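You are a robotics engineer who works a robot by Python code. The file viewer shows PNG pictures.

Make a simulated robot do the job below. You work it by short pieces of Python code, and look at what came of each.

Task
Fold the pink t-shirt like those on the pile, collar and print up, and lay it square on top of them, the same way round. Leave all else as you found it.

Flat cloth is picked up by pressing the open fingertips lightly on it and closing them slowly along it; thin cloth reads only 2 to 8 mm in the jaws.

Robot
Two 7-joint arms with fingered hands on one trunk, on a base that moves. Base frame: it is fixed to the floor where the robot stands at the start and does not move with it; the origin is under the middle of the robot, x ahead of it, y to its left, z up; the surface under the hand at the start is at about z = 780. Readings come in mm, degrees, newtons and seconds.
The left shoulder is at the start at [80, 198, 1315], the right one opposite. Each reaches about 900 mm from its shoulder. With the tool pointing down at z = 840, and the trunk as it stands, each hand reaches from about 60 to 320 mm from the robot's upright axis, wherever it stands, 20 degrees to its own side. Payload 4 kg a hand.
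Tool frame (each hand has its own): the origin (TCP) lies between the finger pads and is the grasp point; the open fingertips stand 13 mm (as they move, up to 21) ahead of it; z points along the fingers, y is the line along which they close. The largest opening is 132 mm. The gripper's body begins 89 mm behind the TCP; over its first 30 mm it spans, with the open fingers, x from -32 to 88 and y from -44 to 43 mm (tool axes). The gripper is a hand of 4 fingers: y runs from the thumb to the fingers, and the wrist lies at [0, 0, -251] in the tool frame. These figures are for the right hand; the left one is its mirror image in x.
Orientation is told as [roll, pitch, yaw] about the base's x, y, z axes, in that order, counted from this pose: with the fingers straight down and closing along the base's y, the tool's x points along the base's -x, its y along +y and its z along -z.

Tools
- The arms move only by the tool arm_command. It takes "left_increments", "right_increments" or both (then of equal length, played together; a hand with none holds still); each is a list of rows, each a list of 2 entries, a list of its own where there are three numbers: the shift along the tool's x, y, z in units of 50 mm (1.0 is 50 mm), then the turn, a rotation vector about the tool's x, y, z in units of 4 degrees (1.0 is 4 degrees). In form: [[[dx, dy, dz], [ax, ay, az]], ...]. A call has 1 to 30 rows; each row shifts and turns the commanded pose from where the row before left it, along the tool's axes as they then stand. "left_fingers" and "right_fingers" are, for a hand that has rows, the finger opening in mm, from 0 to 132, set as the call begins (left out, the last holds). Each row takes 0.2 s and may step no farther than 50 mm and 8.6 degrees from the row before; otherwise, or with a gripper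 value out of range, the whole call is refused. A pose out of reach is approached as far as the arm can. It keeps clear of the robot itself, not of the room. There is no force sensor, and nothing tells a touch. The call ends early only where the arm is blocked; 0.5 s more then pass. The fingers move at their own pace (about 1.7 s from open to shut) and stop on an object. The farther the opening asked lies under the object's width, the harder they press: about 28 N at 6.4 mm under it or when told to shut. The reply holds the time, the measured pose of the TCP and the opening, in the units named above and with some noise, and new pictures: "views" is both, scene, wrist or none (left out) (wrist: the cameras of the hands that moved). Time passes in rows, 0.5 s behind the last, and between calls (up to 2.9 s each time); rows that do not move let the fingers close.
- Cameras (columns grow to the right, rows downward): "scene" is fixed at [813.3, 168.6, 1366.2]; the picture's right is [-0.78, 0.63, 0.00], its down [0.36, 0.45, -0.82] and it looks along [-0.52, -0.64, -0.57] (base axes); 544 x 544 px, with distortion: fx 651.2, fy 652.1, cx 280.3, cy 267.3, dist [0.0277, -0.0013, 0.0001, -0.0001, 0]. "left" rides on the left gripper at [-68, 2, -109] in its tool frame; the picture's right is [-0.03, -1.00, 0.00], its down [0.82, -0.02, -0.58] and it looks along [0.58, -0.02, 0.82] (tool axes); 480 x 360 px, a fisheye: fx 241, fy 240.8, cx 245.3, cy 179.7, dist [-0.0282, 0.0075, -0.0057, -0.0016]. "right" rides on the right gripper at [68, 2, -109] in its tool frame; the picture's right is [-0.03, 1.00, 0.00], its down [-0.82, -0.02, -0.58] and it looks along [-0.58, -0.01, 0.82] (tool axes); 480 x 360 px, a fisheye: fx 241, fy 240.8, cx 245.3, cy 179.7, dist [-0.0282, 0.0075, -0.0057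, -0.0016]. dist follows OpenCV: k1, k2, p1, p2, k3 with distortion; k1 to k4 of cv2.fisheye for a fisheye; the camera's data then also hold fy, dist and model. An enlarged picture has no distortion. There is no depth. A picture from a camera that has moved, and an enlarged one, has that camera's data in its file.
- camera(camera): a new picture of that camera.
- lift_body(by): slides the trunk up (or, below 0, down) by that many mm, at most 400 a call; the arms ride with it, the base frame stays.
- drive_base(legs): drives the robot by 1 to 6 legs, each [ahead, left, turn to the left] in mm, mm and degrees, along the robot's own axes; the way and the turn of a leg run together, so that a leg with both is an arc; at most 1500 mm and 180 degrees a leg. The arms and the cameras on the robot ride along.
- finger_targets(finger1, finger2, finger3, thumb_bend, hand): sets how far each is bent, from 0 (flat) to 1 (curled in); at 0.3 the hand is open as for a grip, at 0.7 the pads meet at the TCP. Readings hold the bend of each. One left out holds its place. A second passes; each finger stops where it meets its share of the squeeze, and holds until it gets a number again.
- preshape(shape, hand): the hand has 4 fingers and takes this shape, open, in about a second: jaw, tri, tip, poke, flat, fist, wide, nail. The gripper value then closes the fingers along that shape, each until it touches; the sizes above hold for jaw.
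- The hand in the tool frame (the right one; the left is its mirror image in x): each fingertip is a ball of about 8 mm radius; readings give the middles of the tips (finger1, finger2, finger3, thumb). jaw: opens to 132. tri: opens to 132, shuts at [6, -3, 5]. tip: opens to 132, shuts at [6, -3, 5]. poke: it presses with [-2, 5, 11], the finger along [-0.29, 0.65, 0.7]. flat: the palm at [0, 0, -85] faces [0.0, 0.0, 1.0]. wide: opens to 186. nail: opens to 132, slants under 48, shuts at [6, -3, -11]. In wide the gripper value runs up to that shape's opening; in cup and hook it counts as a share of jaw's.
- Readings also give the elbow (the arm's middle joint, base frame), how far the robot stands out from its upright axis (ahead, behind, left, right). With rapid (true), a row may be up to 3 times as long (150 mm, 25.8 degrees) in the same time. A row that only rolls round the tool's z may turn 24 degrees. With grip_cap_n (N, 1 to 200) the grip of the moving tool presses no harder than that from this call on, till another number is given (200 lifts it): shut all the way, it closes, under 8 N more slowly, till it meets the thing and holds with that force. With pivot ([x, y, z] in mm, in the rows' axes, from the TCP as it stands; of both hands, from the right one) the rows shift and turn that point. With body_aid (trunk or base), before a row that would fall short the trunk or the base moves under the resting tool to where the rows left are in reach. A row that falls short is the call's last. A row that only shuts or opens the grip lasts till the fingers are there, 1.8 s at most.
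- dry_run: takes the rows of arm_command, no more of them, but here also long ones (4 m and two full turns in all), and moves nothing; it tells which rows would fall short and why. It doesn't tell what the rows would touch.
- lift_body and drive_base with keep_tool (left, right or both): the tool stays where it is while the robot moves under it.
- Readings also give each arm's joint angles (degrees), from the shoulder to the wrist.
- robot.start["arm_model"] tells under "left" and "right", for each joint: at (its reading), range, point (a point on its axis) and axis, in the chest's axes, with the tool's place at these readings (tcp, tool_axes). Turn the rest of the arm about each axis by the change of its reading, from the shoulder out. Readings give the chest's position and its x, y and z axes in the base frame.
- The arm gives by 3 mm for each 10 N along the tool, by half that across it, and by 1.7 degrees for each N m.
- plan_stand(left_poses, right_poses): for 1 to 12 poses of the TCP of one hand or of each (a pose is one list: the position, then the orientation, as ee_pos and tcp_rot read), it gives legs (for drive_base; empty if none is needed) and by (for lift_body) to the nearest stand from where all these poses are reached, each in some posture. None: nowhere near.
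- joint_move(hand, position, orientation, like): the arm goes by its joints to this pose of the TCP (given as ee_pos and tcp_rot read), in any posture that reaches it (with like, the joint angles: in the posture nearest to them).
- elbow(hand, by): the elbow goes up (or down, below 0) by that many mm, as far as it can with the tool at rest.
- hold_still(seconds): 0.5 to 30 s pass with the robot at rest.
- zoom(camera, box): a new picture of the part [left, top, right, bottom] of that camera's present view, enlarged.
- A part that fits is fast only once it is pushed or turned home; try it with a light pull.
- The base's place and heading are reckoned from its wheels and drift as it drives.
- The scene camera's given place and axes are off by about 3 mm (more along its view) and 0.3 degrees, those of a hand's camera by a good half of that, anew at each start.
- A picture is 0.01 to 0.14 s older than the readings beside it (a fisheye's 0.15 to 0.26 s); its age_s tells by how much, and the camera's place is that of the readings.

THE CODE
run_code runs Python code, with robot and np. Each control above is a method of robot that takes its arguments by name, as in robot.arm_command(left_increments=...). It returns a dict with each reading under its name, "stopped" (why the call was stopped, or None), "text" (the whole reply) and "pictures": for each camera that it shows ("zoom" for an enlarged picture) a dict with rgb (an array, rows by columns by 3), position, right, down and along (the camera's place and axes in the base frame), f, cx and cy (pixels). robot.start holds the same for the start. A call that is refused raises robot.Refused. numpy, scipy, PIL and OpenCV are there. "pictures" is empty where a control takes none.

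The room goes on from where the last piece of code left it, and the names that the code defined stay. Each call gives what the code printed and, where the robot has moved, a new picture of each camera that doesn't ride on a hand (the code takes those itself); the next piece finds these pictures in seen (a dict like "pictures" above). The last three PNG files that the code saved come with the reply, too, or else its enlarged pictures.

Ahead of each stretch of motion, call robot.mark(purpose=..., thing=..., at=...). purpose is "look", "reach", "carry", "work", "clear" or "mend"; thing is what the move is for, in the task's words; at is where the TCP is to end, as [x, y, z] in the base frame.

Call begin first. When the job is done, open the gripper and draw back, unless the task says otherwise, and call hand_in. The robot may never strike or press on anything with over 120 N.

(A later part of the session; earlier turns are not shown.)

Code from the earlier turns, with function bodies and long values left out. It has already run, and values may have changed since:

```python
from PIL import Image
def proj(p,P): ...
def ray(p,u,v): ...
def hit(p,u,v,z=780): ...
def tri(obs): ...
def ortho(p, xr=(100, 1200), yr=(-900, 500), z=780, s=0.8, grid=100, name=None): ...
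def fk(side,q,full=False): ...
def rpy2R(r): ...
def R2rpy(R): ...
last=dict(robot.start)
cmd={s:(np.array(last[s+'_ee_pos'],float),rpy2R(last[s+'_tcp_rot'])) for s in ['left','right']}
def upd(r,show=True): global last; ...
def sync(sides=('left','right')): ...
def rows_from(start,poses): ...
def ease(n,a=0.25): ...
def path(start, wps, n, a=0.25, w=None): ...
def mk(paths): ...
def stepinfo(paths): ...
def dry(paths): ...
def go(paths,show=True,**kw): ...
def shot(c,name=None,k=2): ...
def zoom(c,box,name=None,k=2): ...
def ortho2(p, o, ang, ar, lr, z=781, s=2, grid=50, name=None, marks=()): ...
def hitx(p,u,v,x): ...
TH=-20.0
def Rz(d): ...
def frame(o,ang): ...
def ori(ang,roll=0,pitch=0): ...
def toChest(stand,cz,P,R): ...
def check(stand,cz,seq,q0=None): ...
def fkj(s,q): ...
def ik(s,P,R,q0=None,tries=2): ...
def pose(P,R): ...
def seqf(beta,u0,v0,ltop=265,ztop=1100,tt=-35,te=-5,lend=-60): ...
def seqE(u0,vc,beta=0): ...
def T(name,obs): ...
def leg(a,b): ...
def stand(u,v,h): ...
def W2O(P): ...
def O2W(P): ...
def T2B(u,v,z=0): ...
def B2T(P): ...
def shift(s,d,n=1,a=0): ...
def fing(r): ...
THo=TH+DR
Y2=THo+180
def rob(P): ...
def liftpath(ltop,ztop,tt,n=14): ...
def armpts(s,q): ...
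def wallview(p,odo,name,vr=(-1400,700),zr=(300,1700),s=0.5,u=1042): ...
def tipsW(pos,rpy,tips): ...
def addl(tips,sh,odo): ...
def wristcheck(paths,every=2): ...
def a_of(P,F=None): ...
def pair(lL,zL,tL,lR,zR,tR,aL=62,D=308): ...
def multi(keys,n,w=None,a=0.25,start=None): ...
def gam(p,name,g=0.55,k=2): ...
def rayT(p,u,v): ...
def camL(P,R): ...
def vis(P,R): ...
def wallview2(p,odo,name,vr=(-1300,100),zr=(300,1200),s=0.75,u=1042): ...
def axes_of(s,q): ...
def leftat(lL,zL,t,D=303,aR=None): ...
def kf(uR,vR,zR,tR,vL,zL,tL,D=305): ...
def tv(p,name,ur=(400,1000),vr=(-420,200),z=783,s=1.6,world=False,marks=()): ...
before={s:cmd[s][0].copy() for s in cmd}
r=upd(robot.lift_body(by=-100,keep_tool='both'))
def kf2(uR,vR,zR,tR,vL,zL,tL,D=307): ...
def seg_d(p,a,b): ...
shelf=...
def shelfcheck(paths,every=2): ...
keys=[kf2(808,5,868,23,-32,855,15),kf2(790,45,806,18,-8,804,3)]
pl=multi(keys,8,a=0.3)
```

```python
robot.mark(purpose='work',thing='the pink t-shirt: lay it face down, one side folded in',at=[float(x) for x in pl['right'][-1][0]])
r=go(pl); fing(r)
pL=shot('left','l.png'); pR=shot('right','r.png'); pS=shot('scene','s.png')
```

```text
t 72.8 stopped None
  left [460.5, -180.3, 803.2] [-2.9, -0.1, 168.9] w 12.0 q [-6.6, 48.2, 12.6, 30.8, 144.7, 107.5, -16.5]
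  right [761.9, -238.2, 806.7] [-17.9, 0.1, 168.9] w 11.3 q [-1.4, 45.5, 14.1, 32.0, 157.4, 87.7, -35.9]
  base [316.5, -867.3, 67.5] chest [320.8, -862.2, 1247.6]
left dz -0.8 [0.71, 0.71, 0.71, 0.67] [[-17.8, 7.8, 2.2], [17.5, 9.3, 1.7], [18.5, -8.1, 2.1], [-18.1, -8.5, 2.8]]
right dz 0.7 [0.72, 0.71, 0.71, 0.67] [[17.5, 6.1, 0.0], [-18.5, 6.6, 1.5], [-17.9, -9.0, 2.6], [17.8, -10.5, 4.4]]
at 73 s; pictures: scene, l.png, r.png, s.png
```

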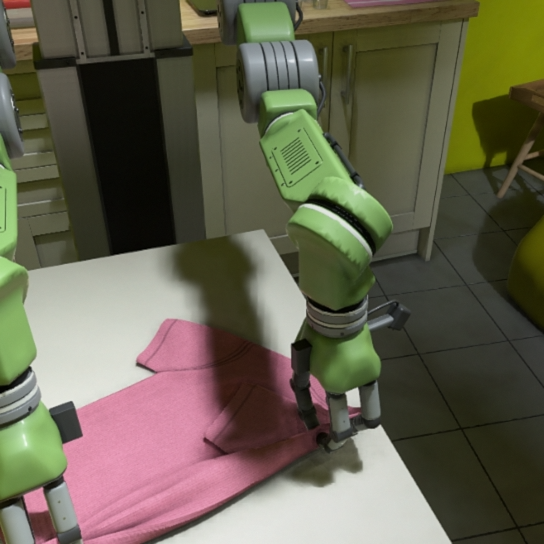

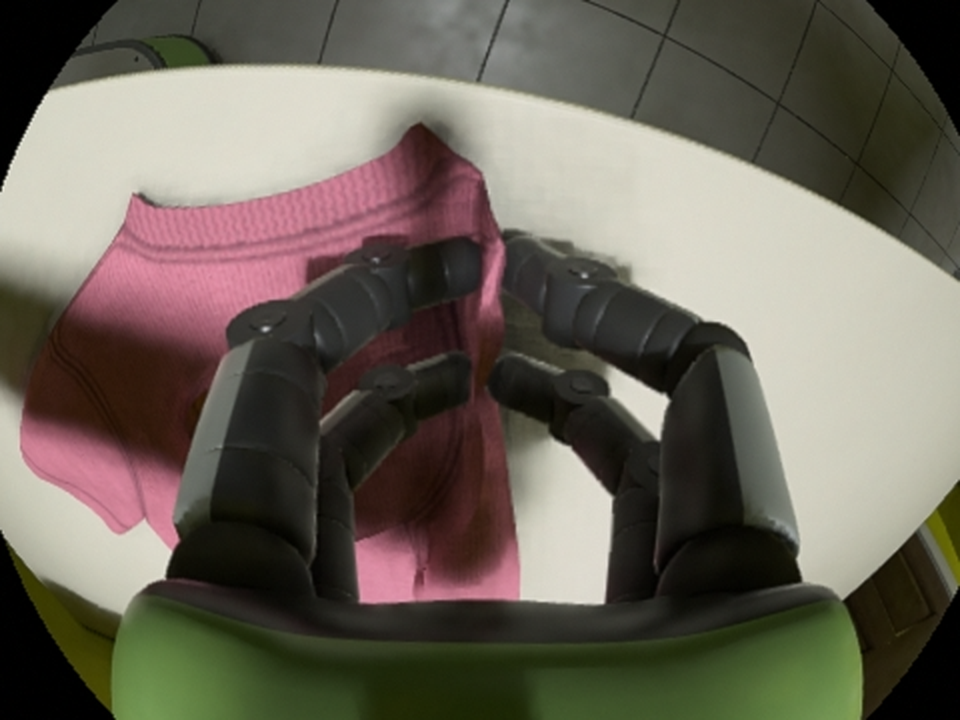

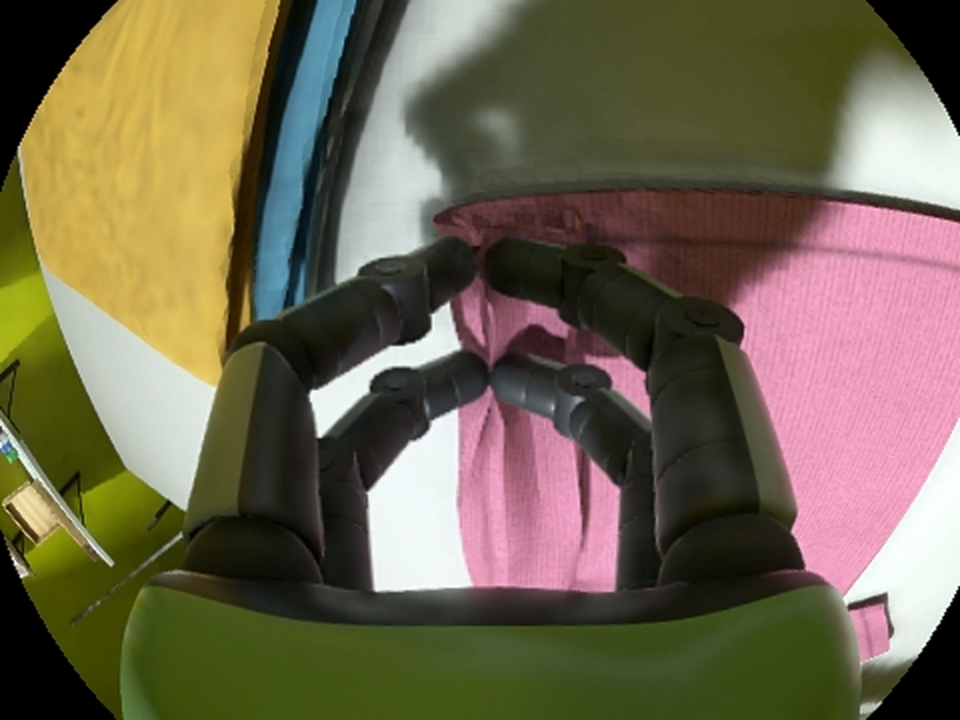

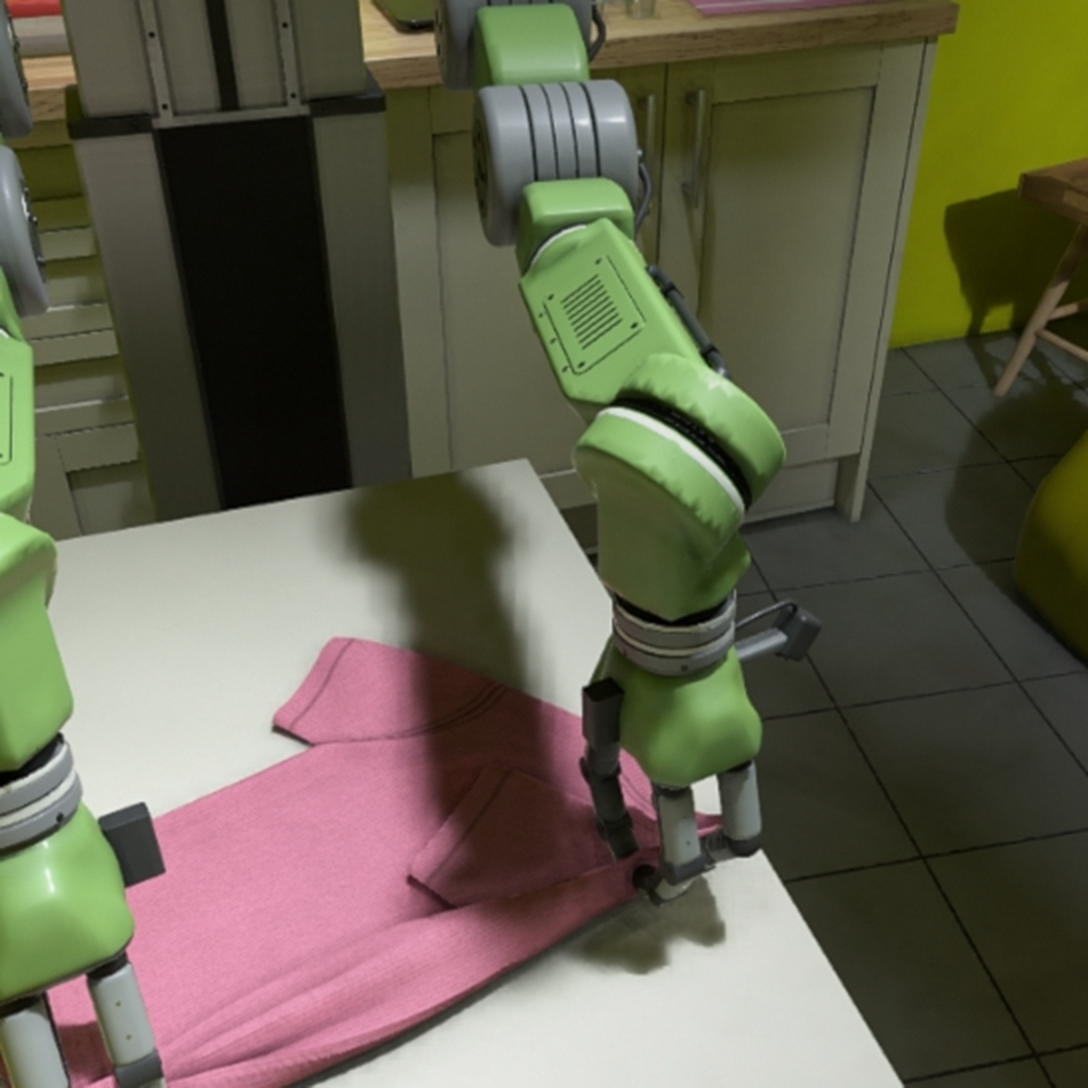

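```python
def dT(du,dv,dz): return Rz(THo)@np.array([du,dv,dz],float)
pl={}
for s,f in [('left',1.0),('right',0.5)]:
    P,R=cmd[s]
    pl[s]=[(P+dT(-0.18*a*f,a*f,b),R) for a,b in [(0,1),(4,3),(10,9),(15,22),(16,42),(12,60)]]
t=robot.dry_run(**mk(pl))['text']; print(t.split('left fingertips')[0])
robot.mark(purpose='clear',thing='the pink t-shirt',at=[float(x) for x in pl['right'][-1][0]])
r=go(pl,left_fingers=36,right_fingers=36); fing(r)
pL=shot('left','l.png'); pR=shot('right','r.png'); pS=shot('scene','s.png')
```

```text
every row is in reach

t 74.5 stopped None
  left [463.4, -165.2, 864.4] [-3.0, 0.0, 168.8] w 36.1 q [-6.2, 52.1, 16.7, 28.2, 140.8, 115.1, -20.8]
  right [764.8, -232.4, 867.5] [-17.9, 0.1, 168.8] w 36.3 q [-1.4, 46.1, 20.1, 33.0, 153.3, 97.5, -39.6]
  base [316.5, -867.4, 67.5] chest [320.7, -862.4, 1247.6]
left dz 0.4 [0.59, 0.59, 0.59, 0.59] [[-17.4, 25.9, 5.5], [17.8, 26.2, 4.9], [17.8, -25.4, 4.7], [-18.6, -25.7, 4.4]]
right dz 1.5 [0.59, 0.59, 0.59, 0.59] [[18.2, 26.6, 4.9], [-17.2, 26.0, 5.7], [-18.0, -25.8, 5.0], [18.1, -25.7, 5.2]]
at 74 s; pictures: scene, l.png, r.png, s.png
```

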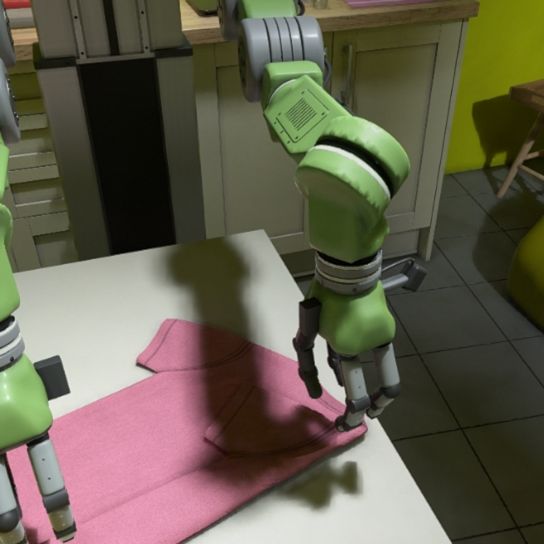

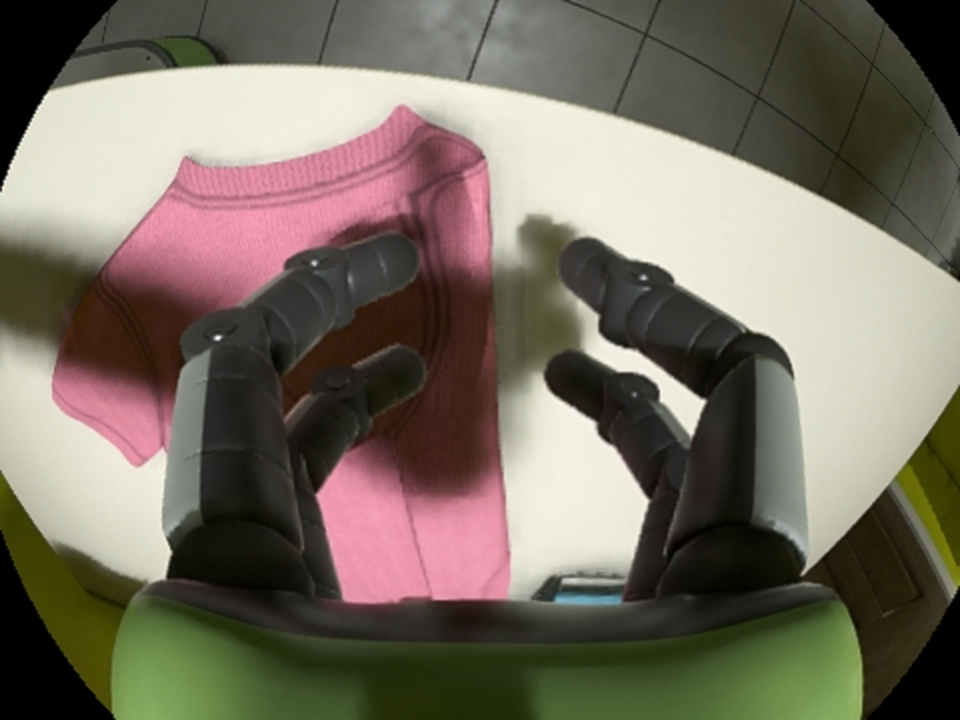

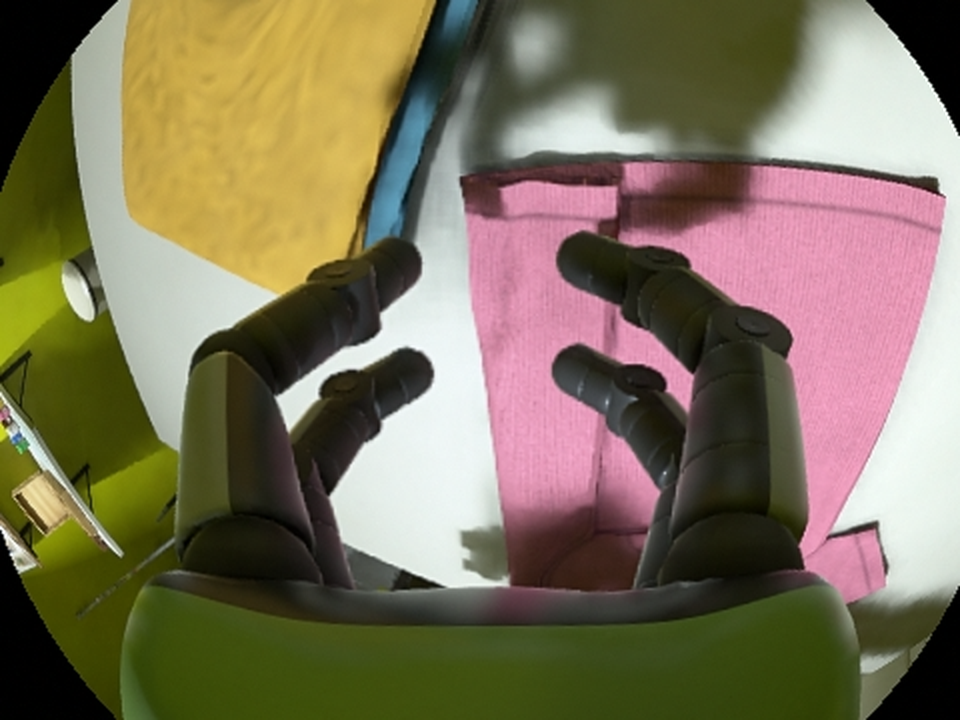

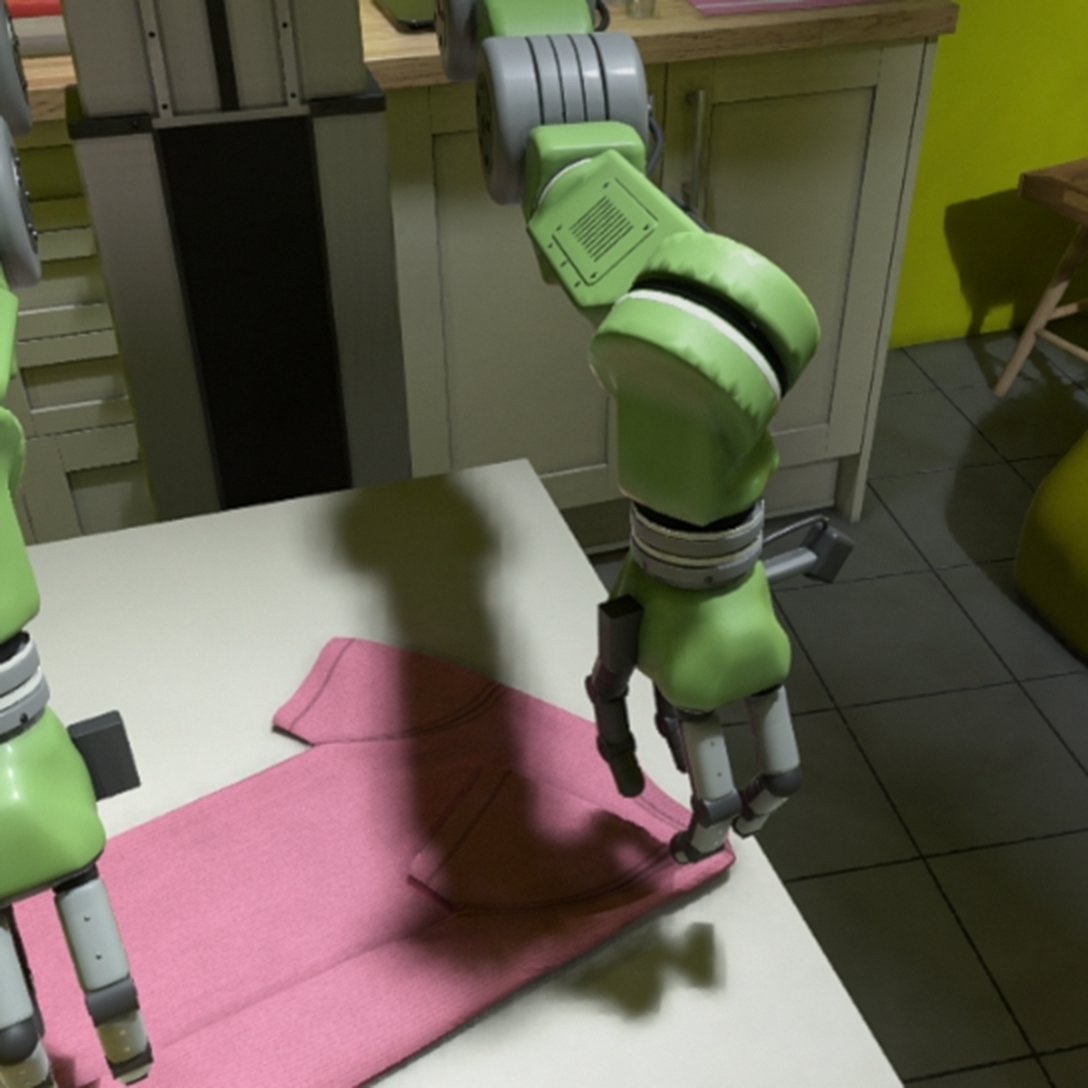

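```python
tv(pR,'a.png',ur=(400,950),vr=(-330,150),z=784,s=2); tv(pL,'b.png',ur=(400,950),vr=(-330,150),z=784,s=2); tv(pS,'c.png',ur=(400,950),vr=(-330,150),z=784,s=2,world=True)
```

```text
at 74 s; pictures: a.png, b.png, c.png
```

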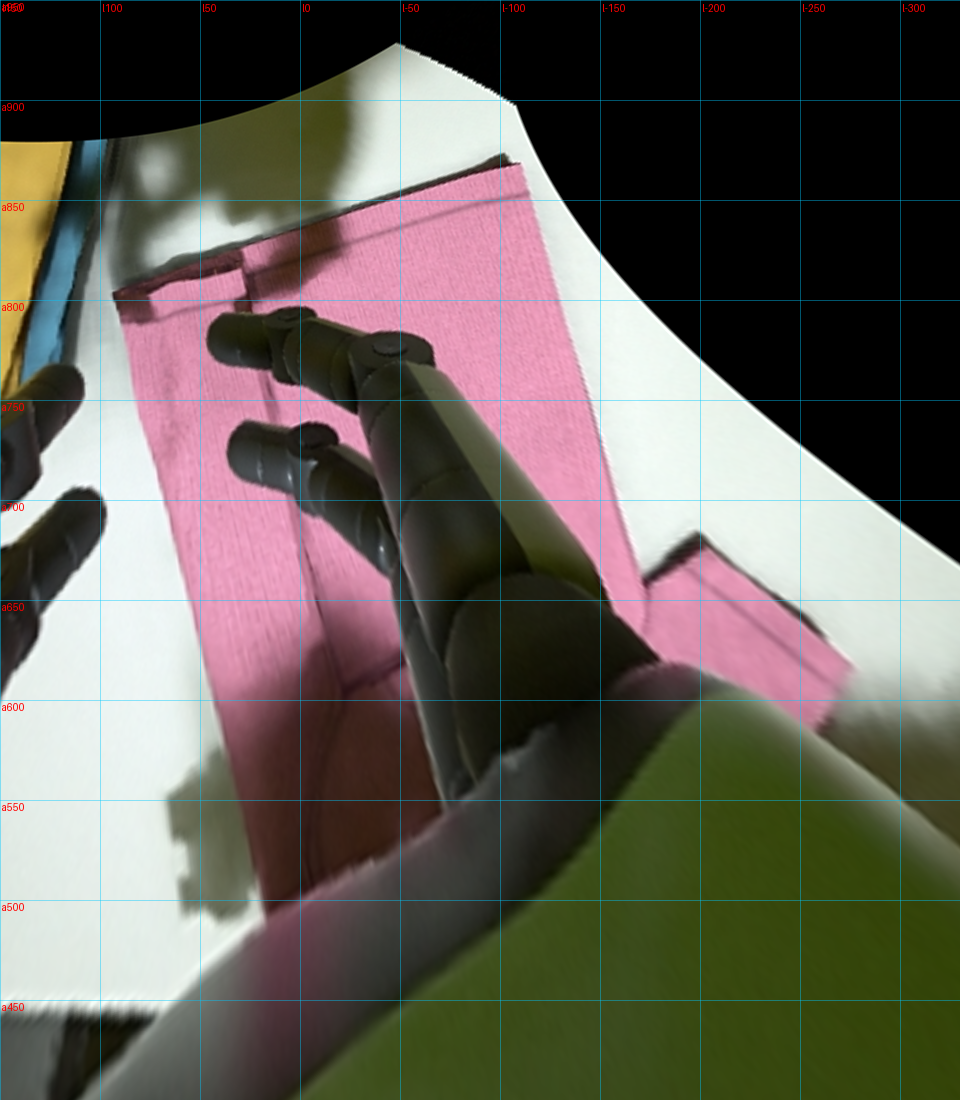

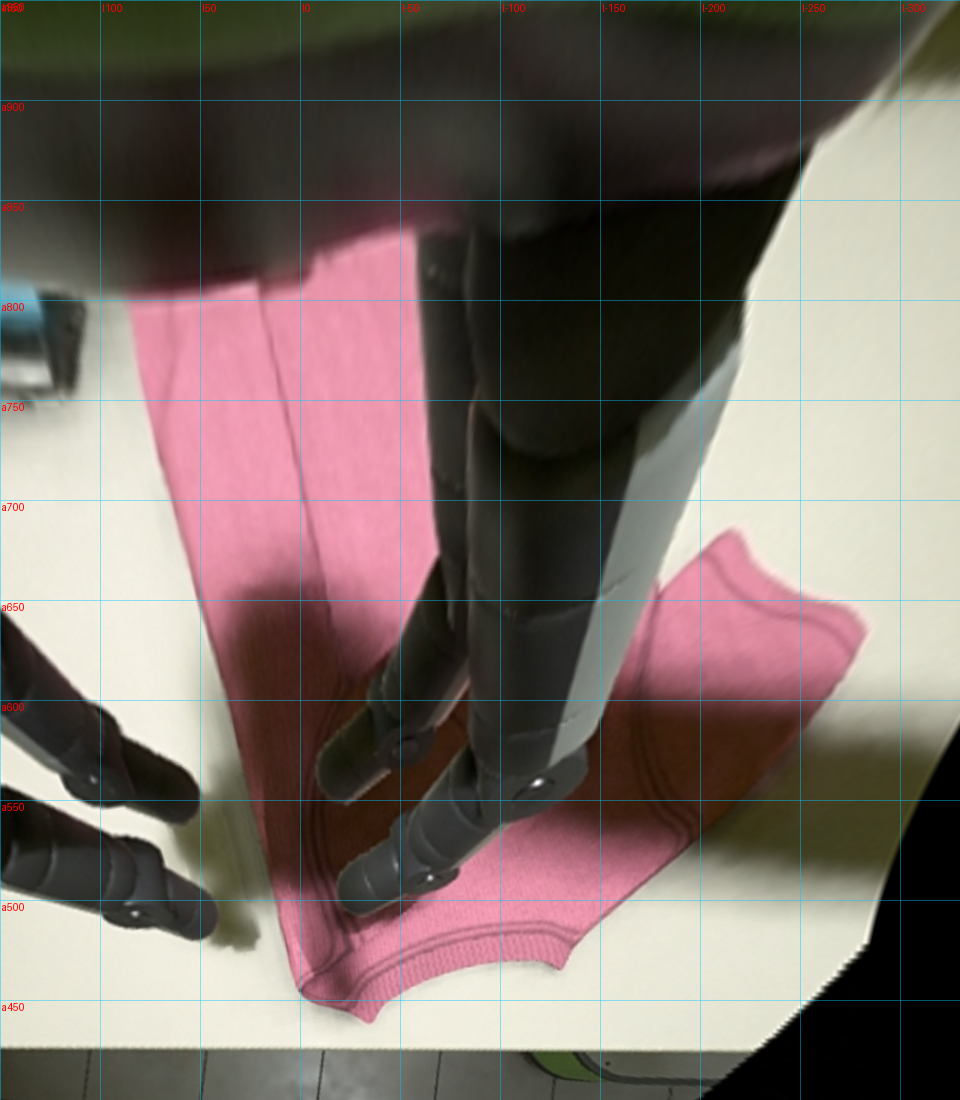

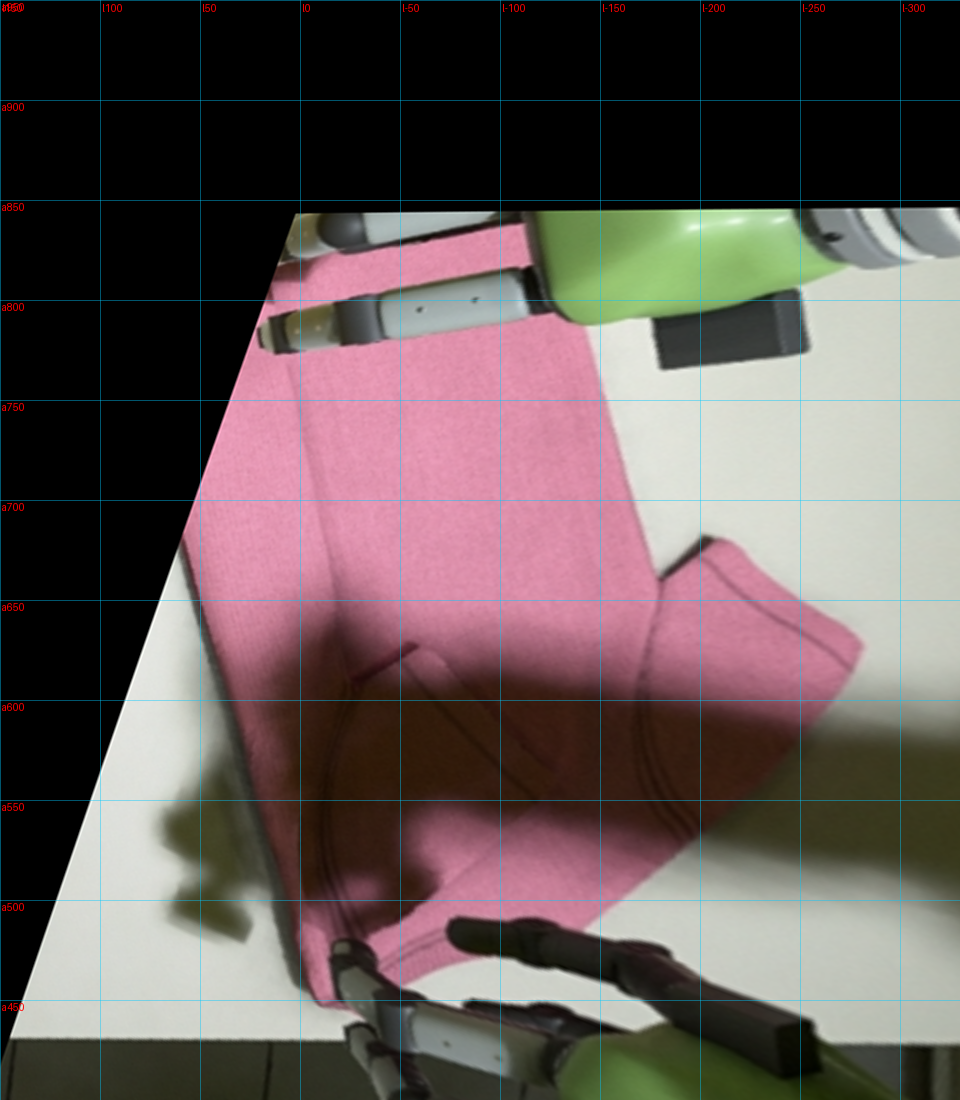

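```python
B3=15.5; F3=frame(T2B(452.5,-82.5),THo+B3); Y3=THo+B3+180
tg={'left':F3(115,-193,822),'right':F3(365,-117,822)}
pl={s:path(cmd[s],[(cmd[s][0]*0.45+tg[s]*0.55+[0,0,22],ori(Y3-2,-3 if s=='left' else -7)),(tg[s],ori(Y3))],9,a=0.3) for s in tg}
stepinfo(pl); t=robot.dry_run(**mk(pl))['text']; print(t.split('left fingertips')[0]); shelfcheck({'right':pl['right']},3)
robot.mark(purpose='reach',thing="the pink t-shirt's free sleeve and hem corner",at=[float(x) for x in tg['right']])
r=go(pl,left_fingers=28,right_fingers=26); fing(r)
pL=shot('left','l.png'); pR=shot('right','r.png')
a=ortho2(pL,F3(0,0,0),THo+B3,(20,220),(-270,-100),z=786,s=3,grid=20,marks=[(115+i,-193+j) for i in(-18,18) for j in(-22,22)])
b=ortho2(pR,F3(0,0,0),THo+B3,(230,430),(-190,-20),z=784,s=3,grid=20,marks=[(365+i,-117+j) for i in(-18,18) for j in(-21,21)])
im=Image.new('RGB',(a.width*2,a.height)); im.paste(a,(0,0)); im.paste(b,(a.width,0)); im.save('a.png')
```

```text
left_increments 9 max step 40.7 deg 1.1
right_increments 9 max step 24.3 deg 3.3
every row is in reach

right
   3: j2=40 d=[139 130 156 200 154 154]
   6: j2=28 d=[139 140 176 202 162 162]
   9: j2=21 d=[139 143 190 209 190 190]
t 77.3 stopped None
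  left [495.7, -440.5, 823.4] [0.0, -0.2, 174.5] w 27.1 q [-27.7, -5.9, 53.7, 64.3, 121.0, 146.5, -14.5]
  right [754.7, -388.9, 821.6] [-0.2, 0.0, 174.4] w 26.6 q [2.5, 18.3, 44.6, 39.6, 134.4, 127.9, -65.0]
  base [316.5, -867.3, 67.5] chest [320.7, -863.8, 1247.5]
left dz 1.4 [0.62, 0.62, 0.62, 0.62] [[-18.4, 21.9, 5.3], [17.9, 21.7, 5.3], [17.6, -21.5, 4.9], [-17.4, -22.9, 5.4]]
right dz -0.4 [0.62, 0.62, 0.62, 0.62] [[17.9, 21.3, 4.9], [-18.2, 21.0, 4.8], [-18.3, -20.9, 5.0], [18.0, -20.8, 5.6]]
at 77 s; pictures: scene, l.png, r.png, a.png
```

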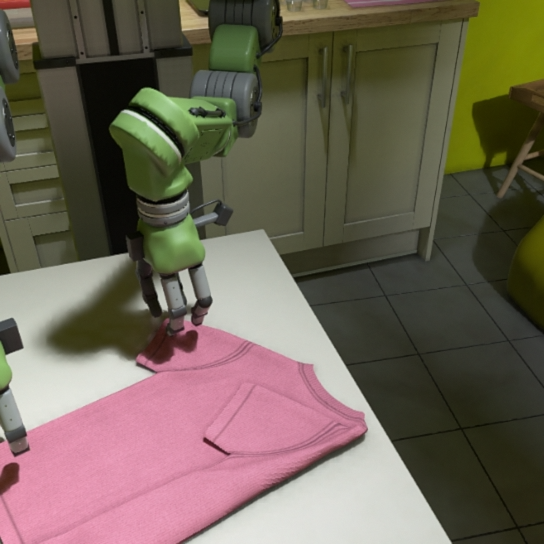

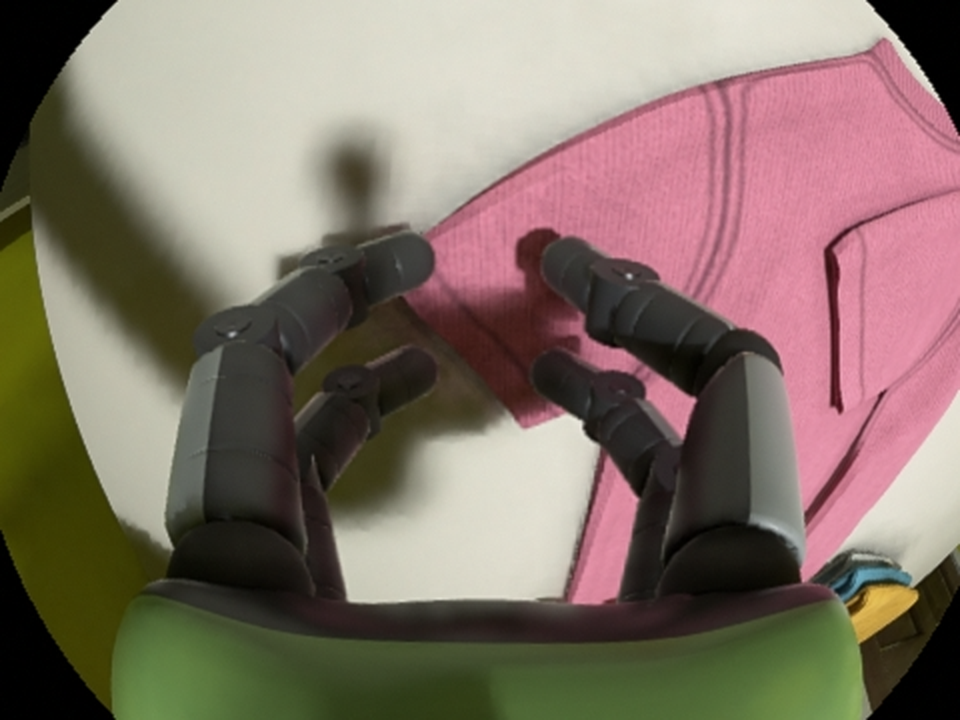

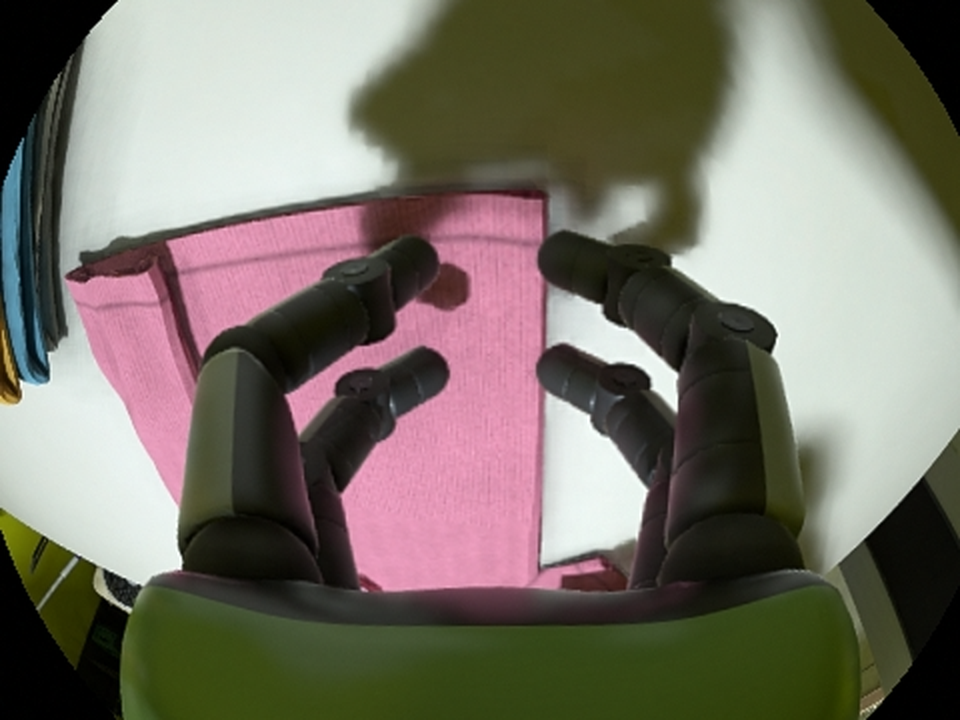

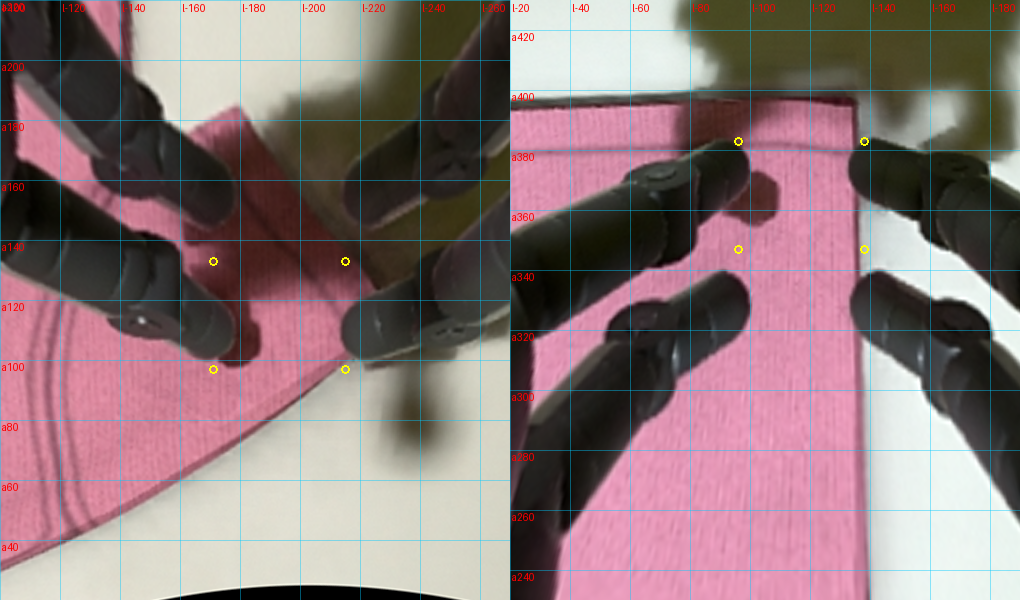

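```python
zh=zoom('right',[20,90,140,180]); gam(zh,'a.png',0.7)
tg={'left':F3(116,-187,791.5),'right':F3(366,-114,792.5)}
r=go({s:path(cmd[s],[(tg[s]+[0,0,14],ori(Y3)),(tg[s],ori(Y3))],4,a=0.3) for s in tg}); fing(r)
ok=all(1.0<r[s+'_ee_pos'][2]-cmd[s][0][2]<7 for s in tg); print(ok)
if ok:
    robot.mark(purpose='work',thing='the pink t-shirt: pinch the free side',at=[float(x) for x in cmd['right'][0]])
    for w in [14,0]:
        r=go({s:shift(s,[0,0,0],1) for s in ['left','right']},show=False,left_fingers=w,right_fingers=w)
        print(w,r['t'],r['left_grip_width'],r['right_grip_width'],r['left_ee_pos'],r['right_ee_pos'])
    fing(r)
pL=shot('left','l.png'); pR=shot('right','r.png')
```

```text
t 78.6 stopped None
  left [499.2, -434.7, 795.3] [-0.1, 0.0, 174.4] w 27.7 q [-27.1, -2.6, 46.2, 65.3, 126.5, 139.4, -9.5]
  right [752.9, -384.1, 795.3] [-0.5, 0.0, 174.4] w 27.1 q [2.2, 20.4, 39.0, 39.5, 138.1, 121.9, -61.0]
  base [316.5, -867.4, 67.4] chest [319.8, -865.4, 1248.2]
left dz 3.8 [0.62, 0.62, 0.62, 0.62] [[-18.4, 21.9, 5.3], [17.9, 21.7, 5.3], [18.2, -21.4, 4.9], [-17.4, -22.9, 5.4]]
right dz 2.8 [0.62, 0.62, 0.62, 0.62] [[17.4, 19.6, 5.0], [-18.2, 21.0, 4.8], [-18.3, -20.9, 5.0], [18.0, -20.8, 5.6]]
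True
14 79.3 18.7 18.7 [499.9, -432.7, 793.8] [754.4, -384.5, 793.1]
0 80.0 13.7 14.8 [498.3, -432.5, 793.6] [751.9, -383.7, 793.6]
left dz 2.1 [0.71, 0.71, 0.71, 0.67] [[-17.7, 6.9, 0.9], [17.3, 6.5, 1.5], [17.5, -8.6, 1.6], [-18.4, -7.4, 1.1]]
right dz 1.1 [0.72, 0.71, 0.71, 0.66] [[18.0, 6.5, 1.3], [-17.9, 7.3, 1.1], [-17.6, -8.7, 1.2], [18.2, -11.1, 2.1]]
at 80 s; pictures: scene, a.png, l.png, r.png
```

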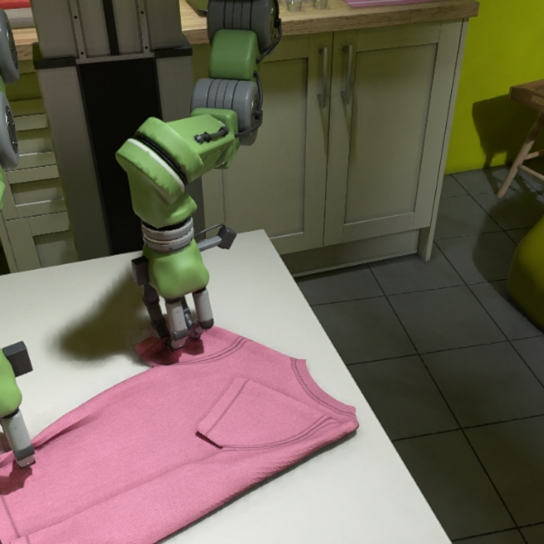

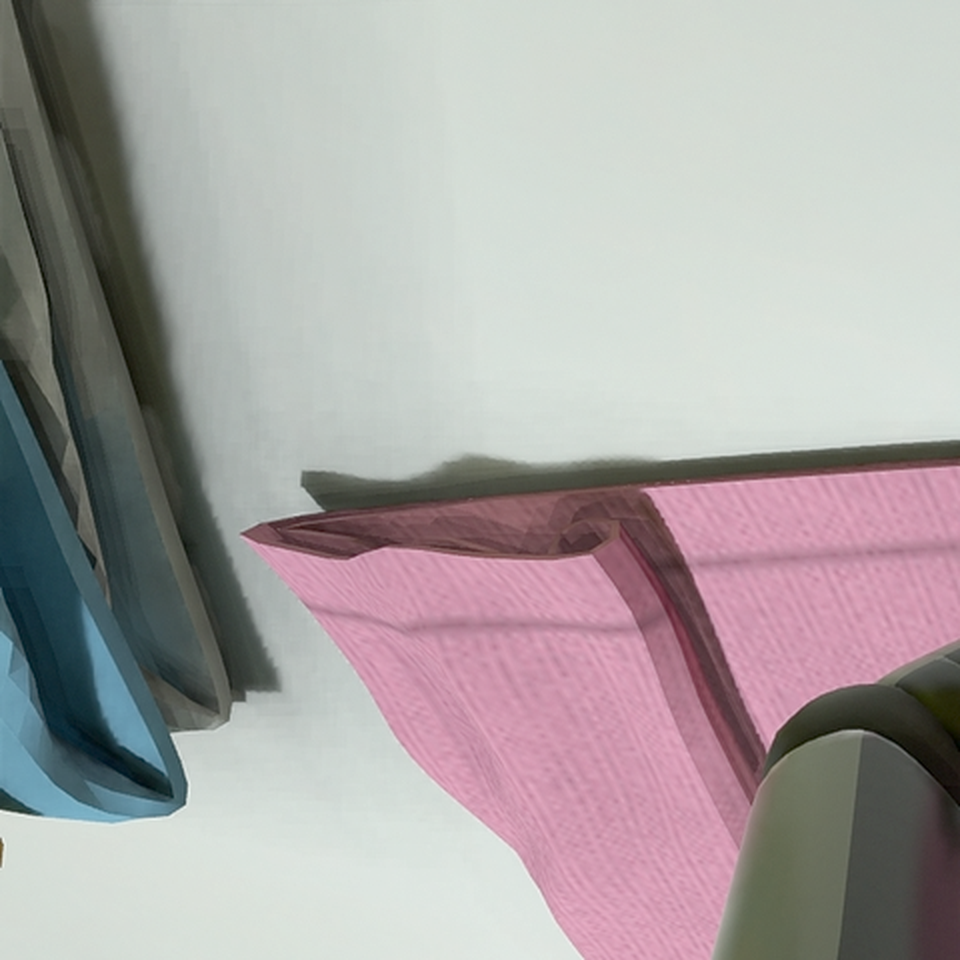

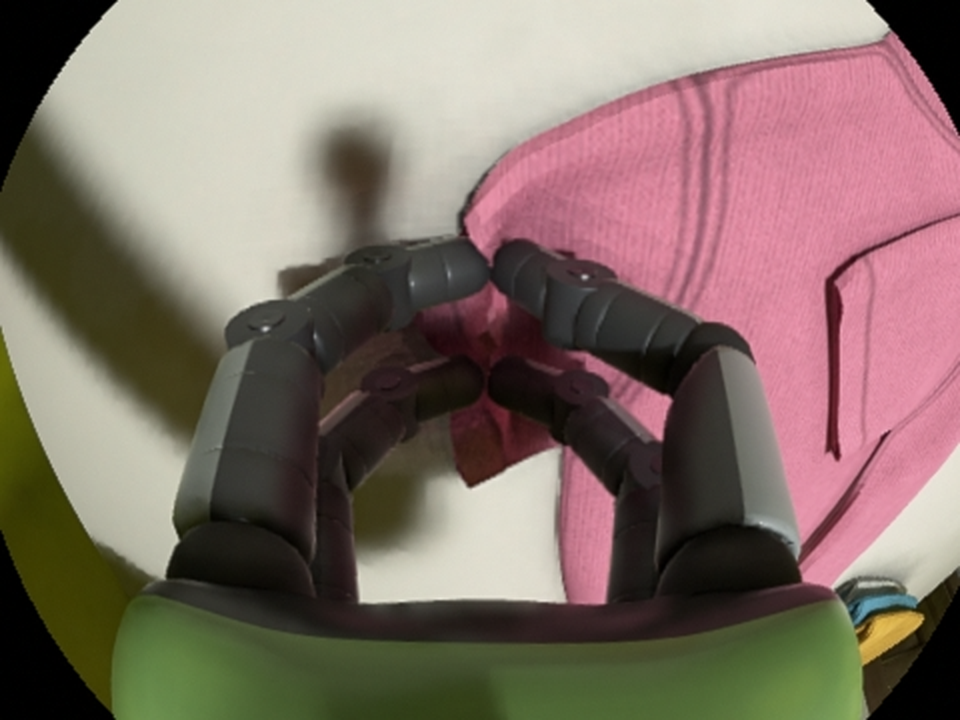

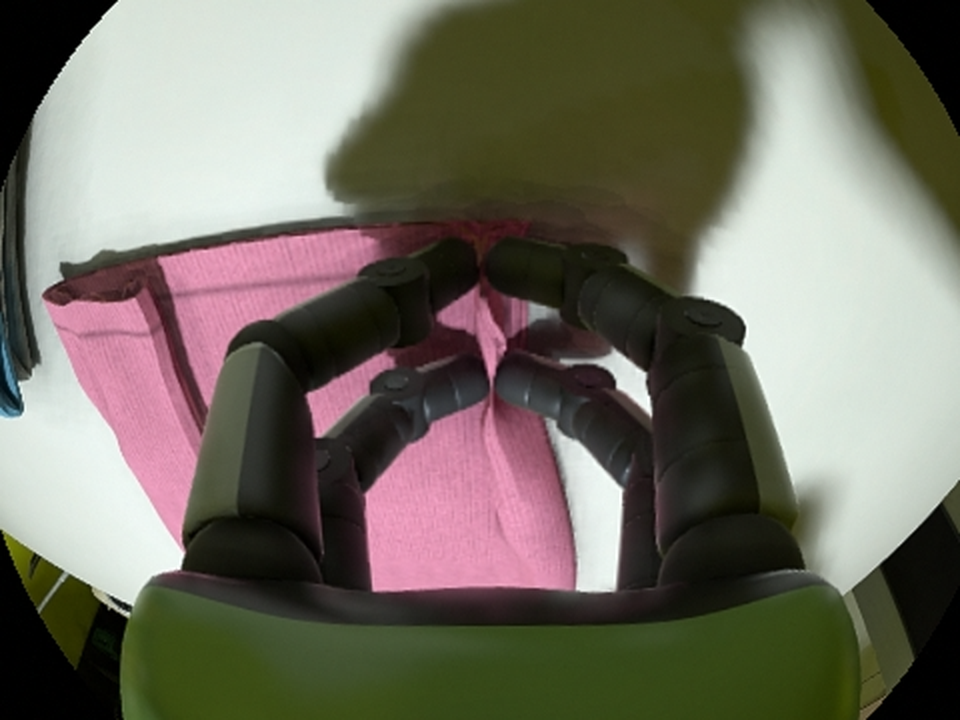

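```python
B4=4.0; F4=frame(T2B(470,-125),THo+B4); Y4=THo+B4+180
tg={'left':(F4(116,-174,812),ori(Y4)),'right':(F4(366,-101,812),ori(Y4))}
pl={s:path(cmd[s],[(cmd[s][0]*0.9+tg[s][0]*0.1+[0,0,12],cmd[s][1]),tg[s]],9,a=0.3,w=[1,6]) for s in tg}
print([round(np.linalg.norm(a[0]-b[0])) for a,b in zip(pl['left'],pl['right'])])
stepinfo(pl); t=robot.dry_run(**mk(pl))['text']; print(t.split('left fingertips')[0]); shelfcheck({'right':pl['right']},3)
if 'every row' in t:
    robot.mark(purpose='work',thing='the pink t-shirt: draw it straight, clear of the pile',at=[float(x) for x in tg['right'][0]])
    r=go(pl); fing(r)
    pL=shot('left','l.png'); pR=shot('right','r.png'); pS=shot('scene')
    ortho2(pS,O2W(F4(0,0,0)),TH+B4,(-50,430),(-260,130),z=785,s=2,grid=50,name='a.png')
```

```text
[260, 260, 260, 259, 259, 259, 260, 260, 260]
left_increments 9 max step 10.0 deg 2.0
right_increments 9 max step 17.4 deg 2.0
every row is in reach

right
   3: j2=15 d=[139 144 202 219 208 208]
   6: j2=2 d=[139 144 224 231 223 223]
   9: j2=-8 d=[139 144 240 240 222 222]
t 82.3 stopped None
  left [461.8, -483.6, 813.5] [0.0, 0.0, 163.0] w 13.3 q [-29.1, -19.7, 59.4, 72.7, 120.5, 147.1, -24.9]
  right [722.1, -487.8, 813.0] [-0.3, 0.0, 163.2] w 14.7 q [3.9, -10.7, 60.8, 58.5, 127.2, 138.6, -62.5]
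  base [316.5, -867.3, 67.5] chest [320.4, -864.4, 1247.4]
left dz 1.5 [0.72, 0.71, 0.71, 0.67] [[-17.7, 6.9, 0.9], [17.3, 6.5, 1.5], [18.4, -8.0, 1.6], [-18.4, -7.4, 1.1]]
right dz 1.0 [0.72, 0.71, 0.71, 0.66] [[18.0, 6.5, 1.3], [-17.9, 7.3, 1.1], [-17.6, -8.7, 1.2], [18.2, -11.1, 2.1]]
at 84 s; pictures: scene, l.png, r.png, a.png
```

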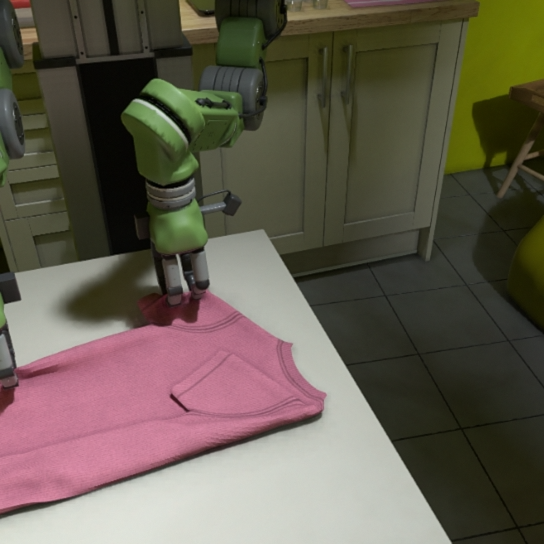

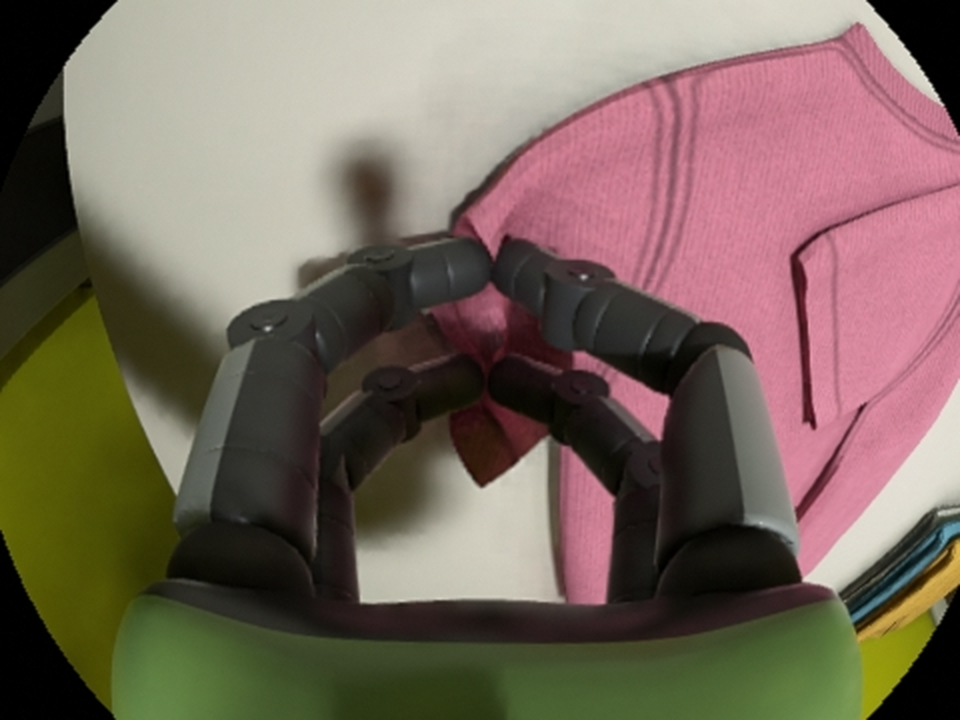

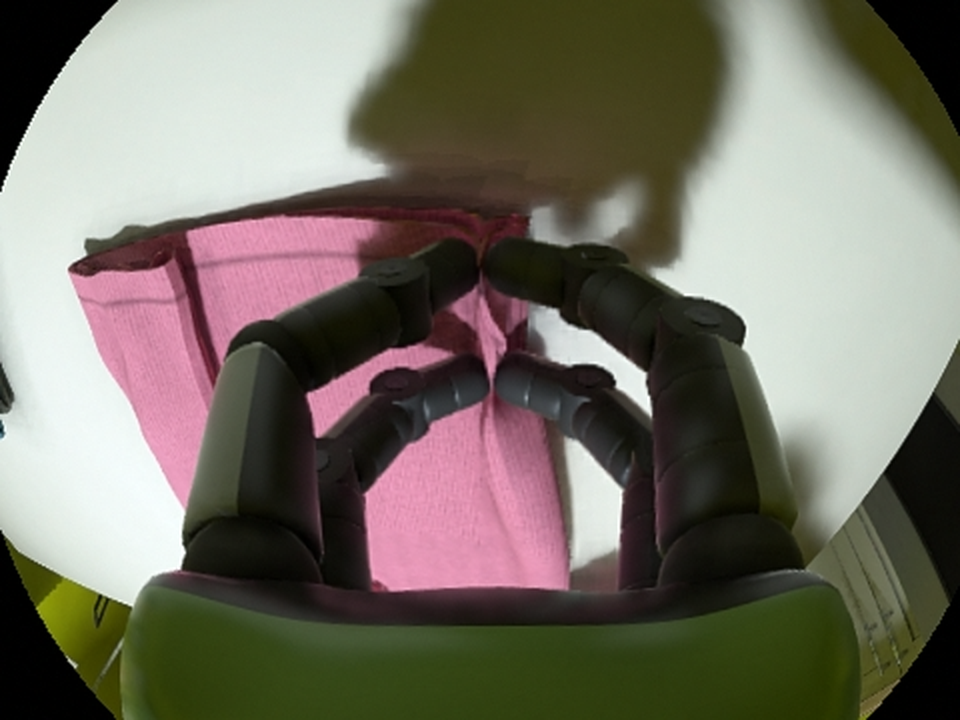

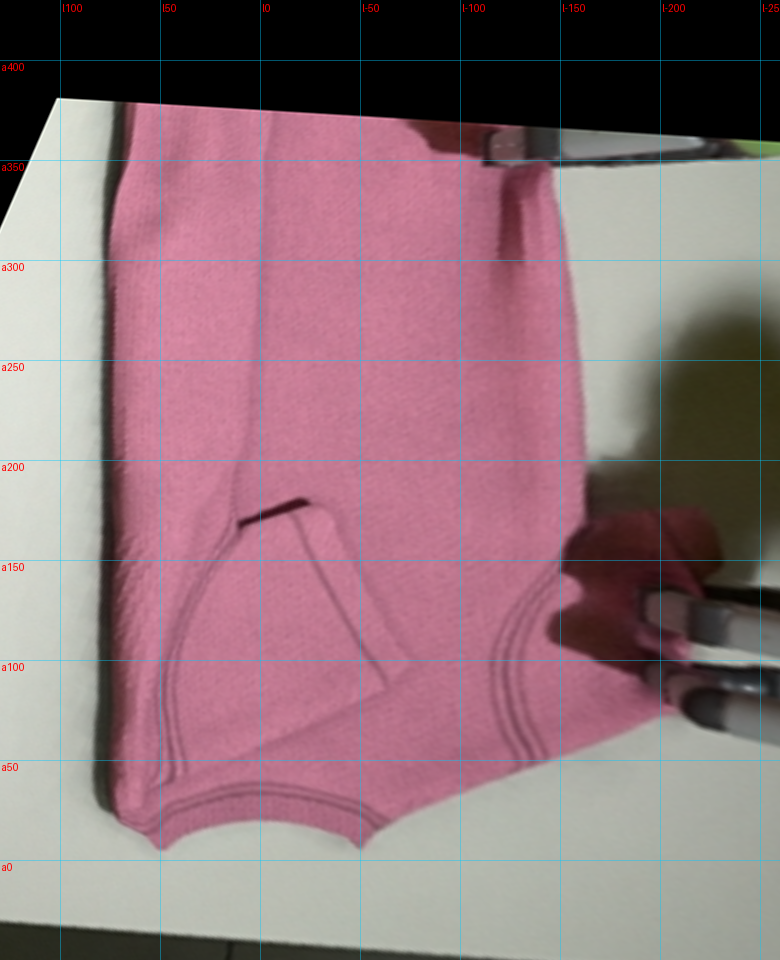

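```python
def sv(p,name,F,ang,ar=(-30,430),lr=(-230,130),z=786,s=2,grid=25,marks=()): return ortho2(p,F(0,0,0),ang,ar,lr,z=z,s=s,grid=grid,name=name,marks=marks)
sv(pL,'a.png',F4,THo+B4); sv(pR,'b.png',F4,THo+B4)
```

```text
at 84 s; pictures: a.png, b.png
```

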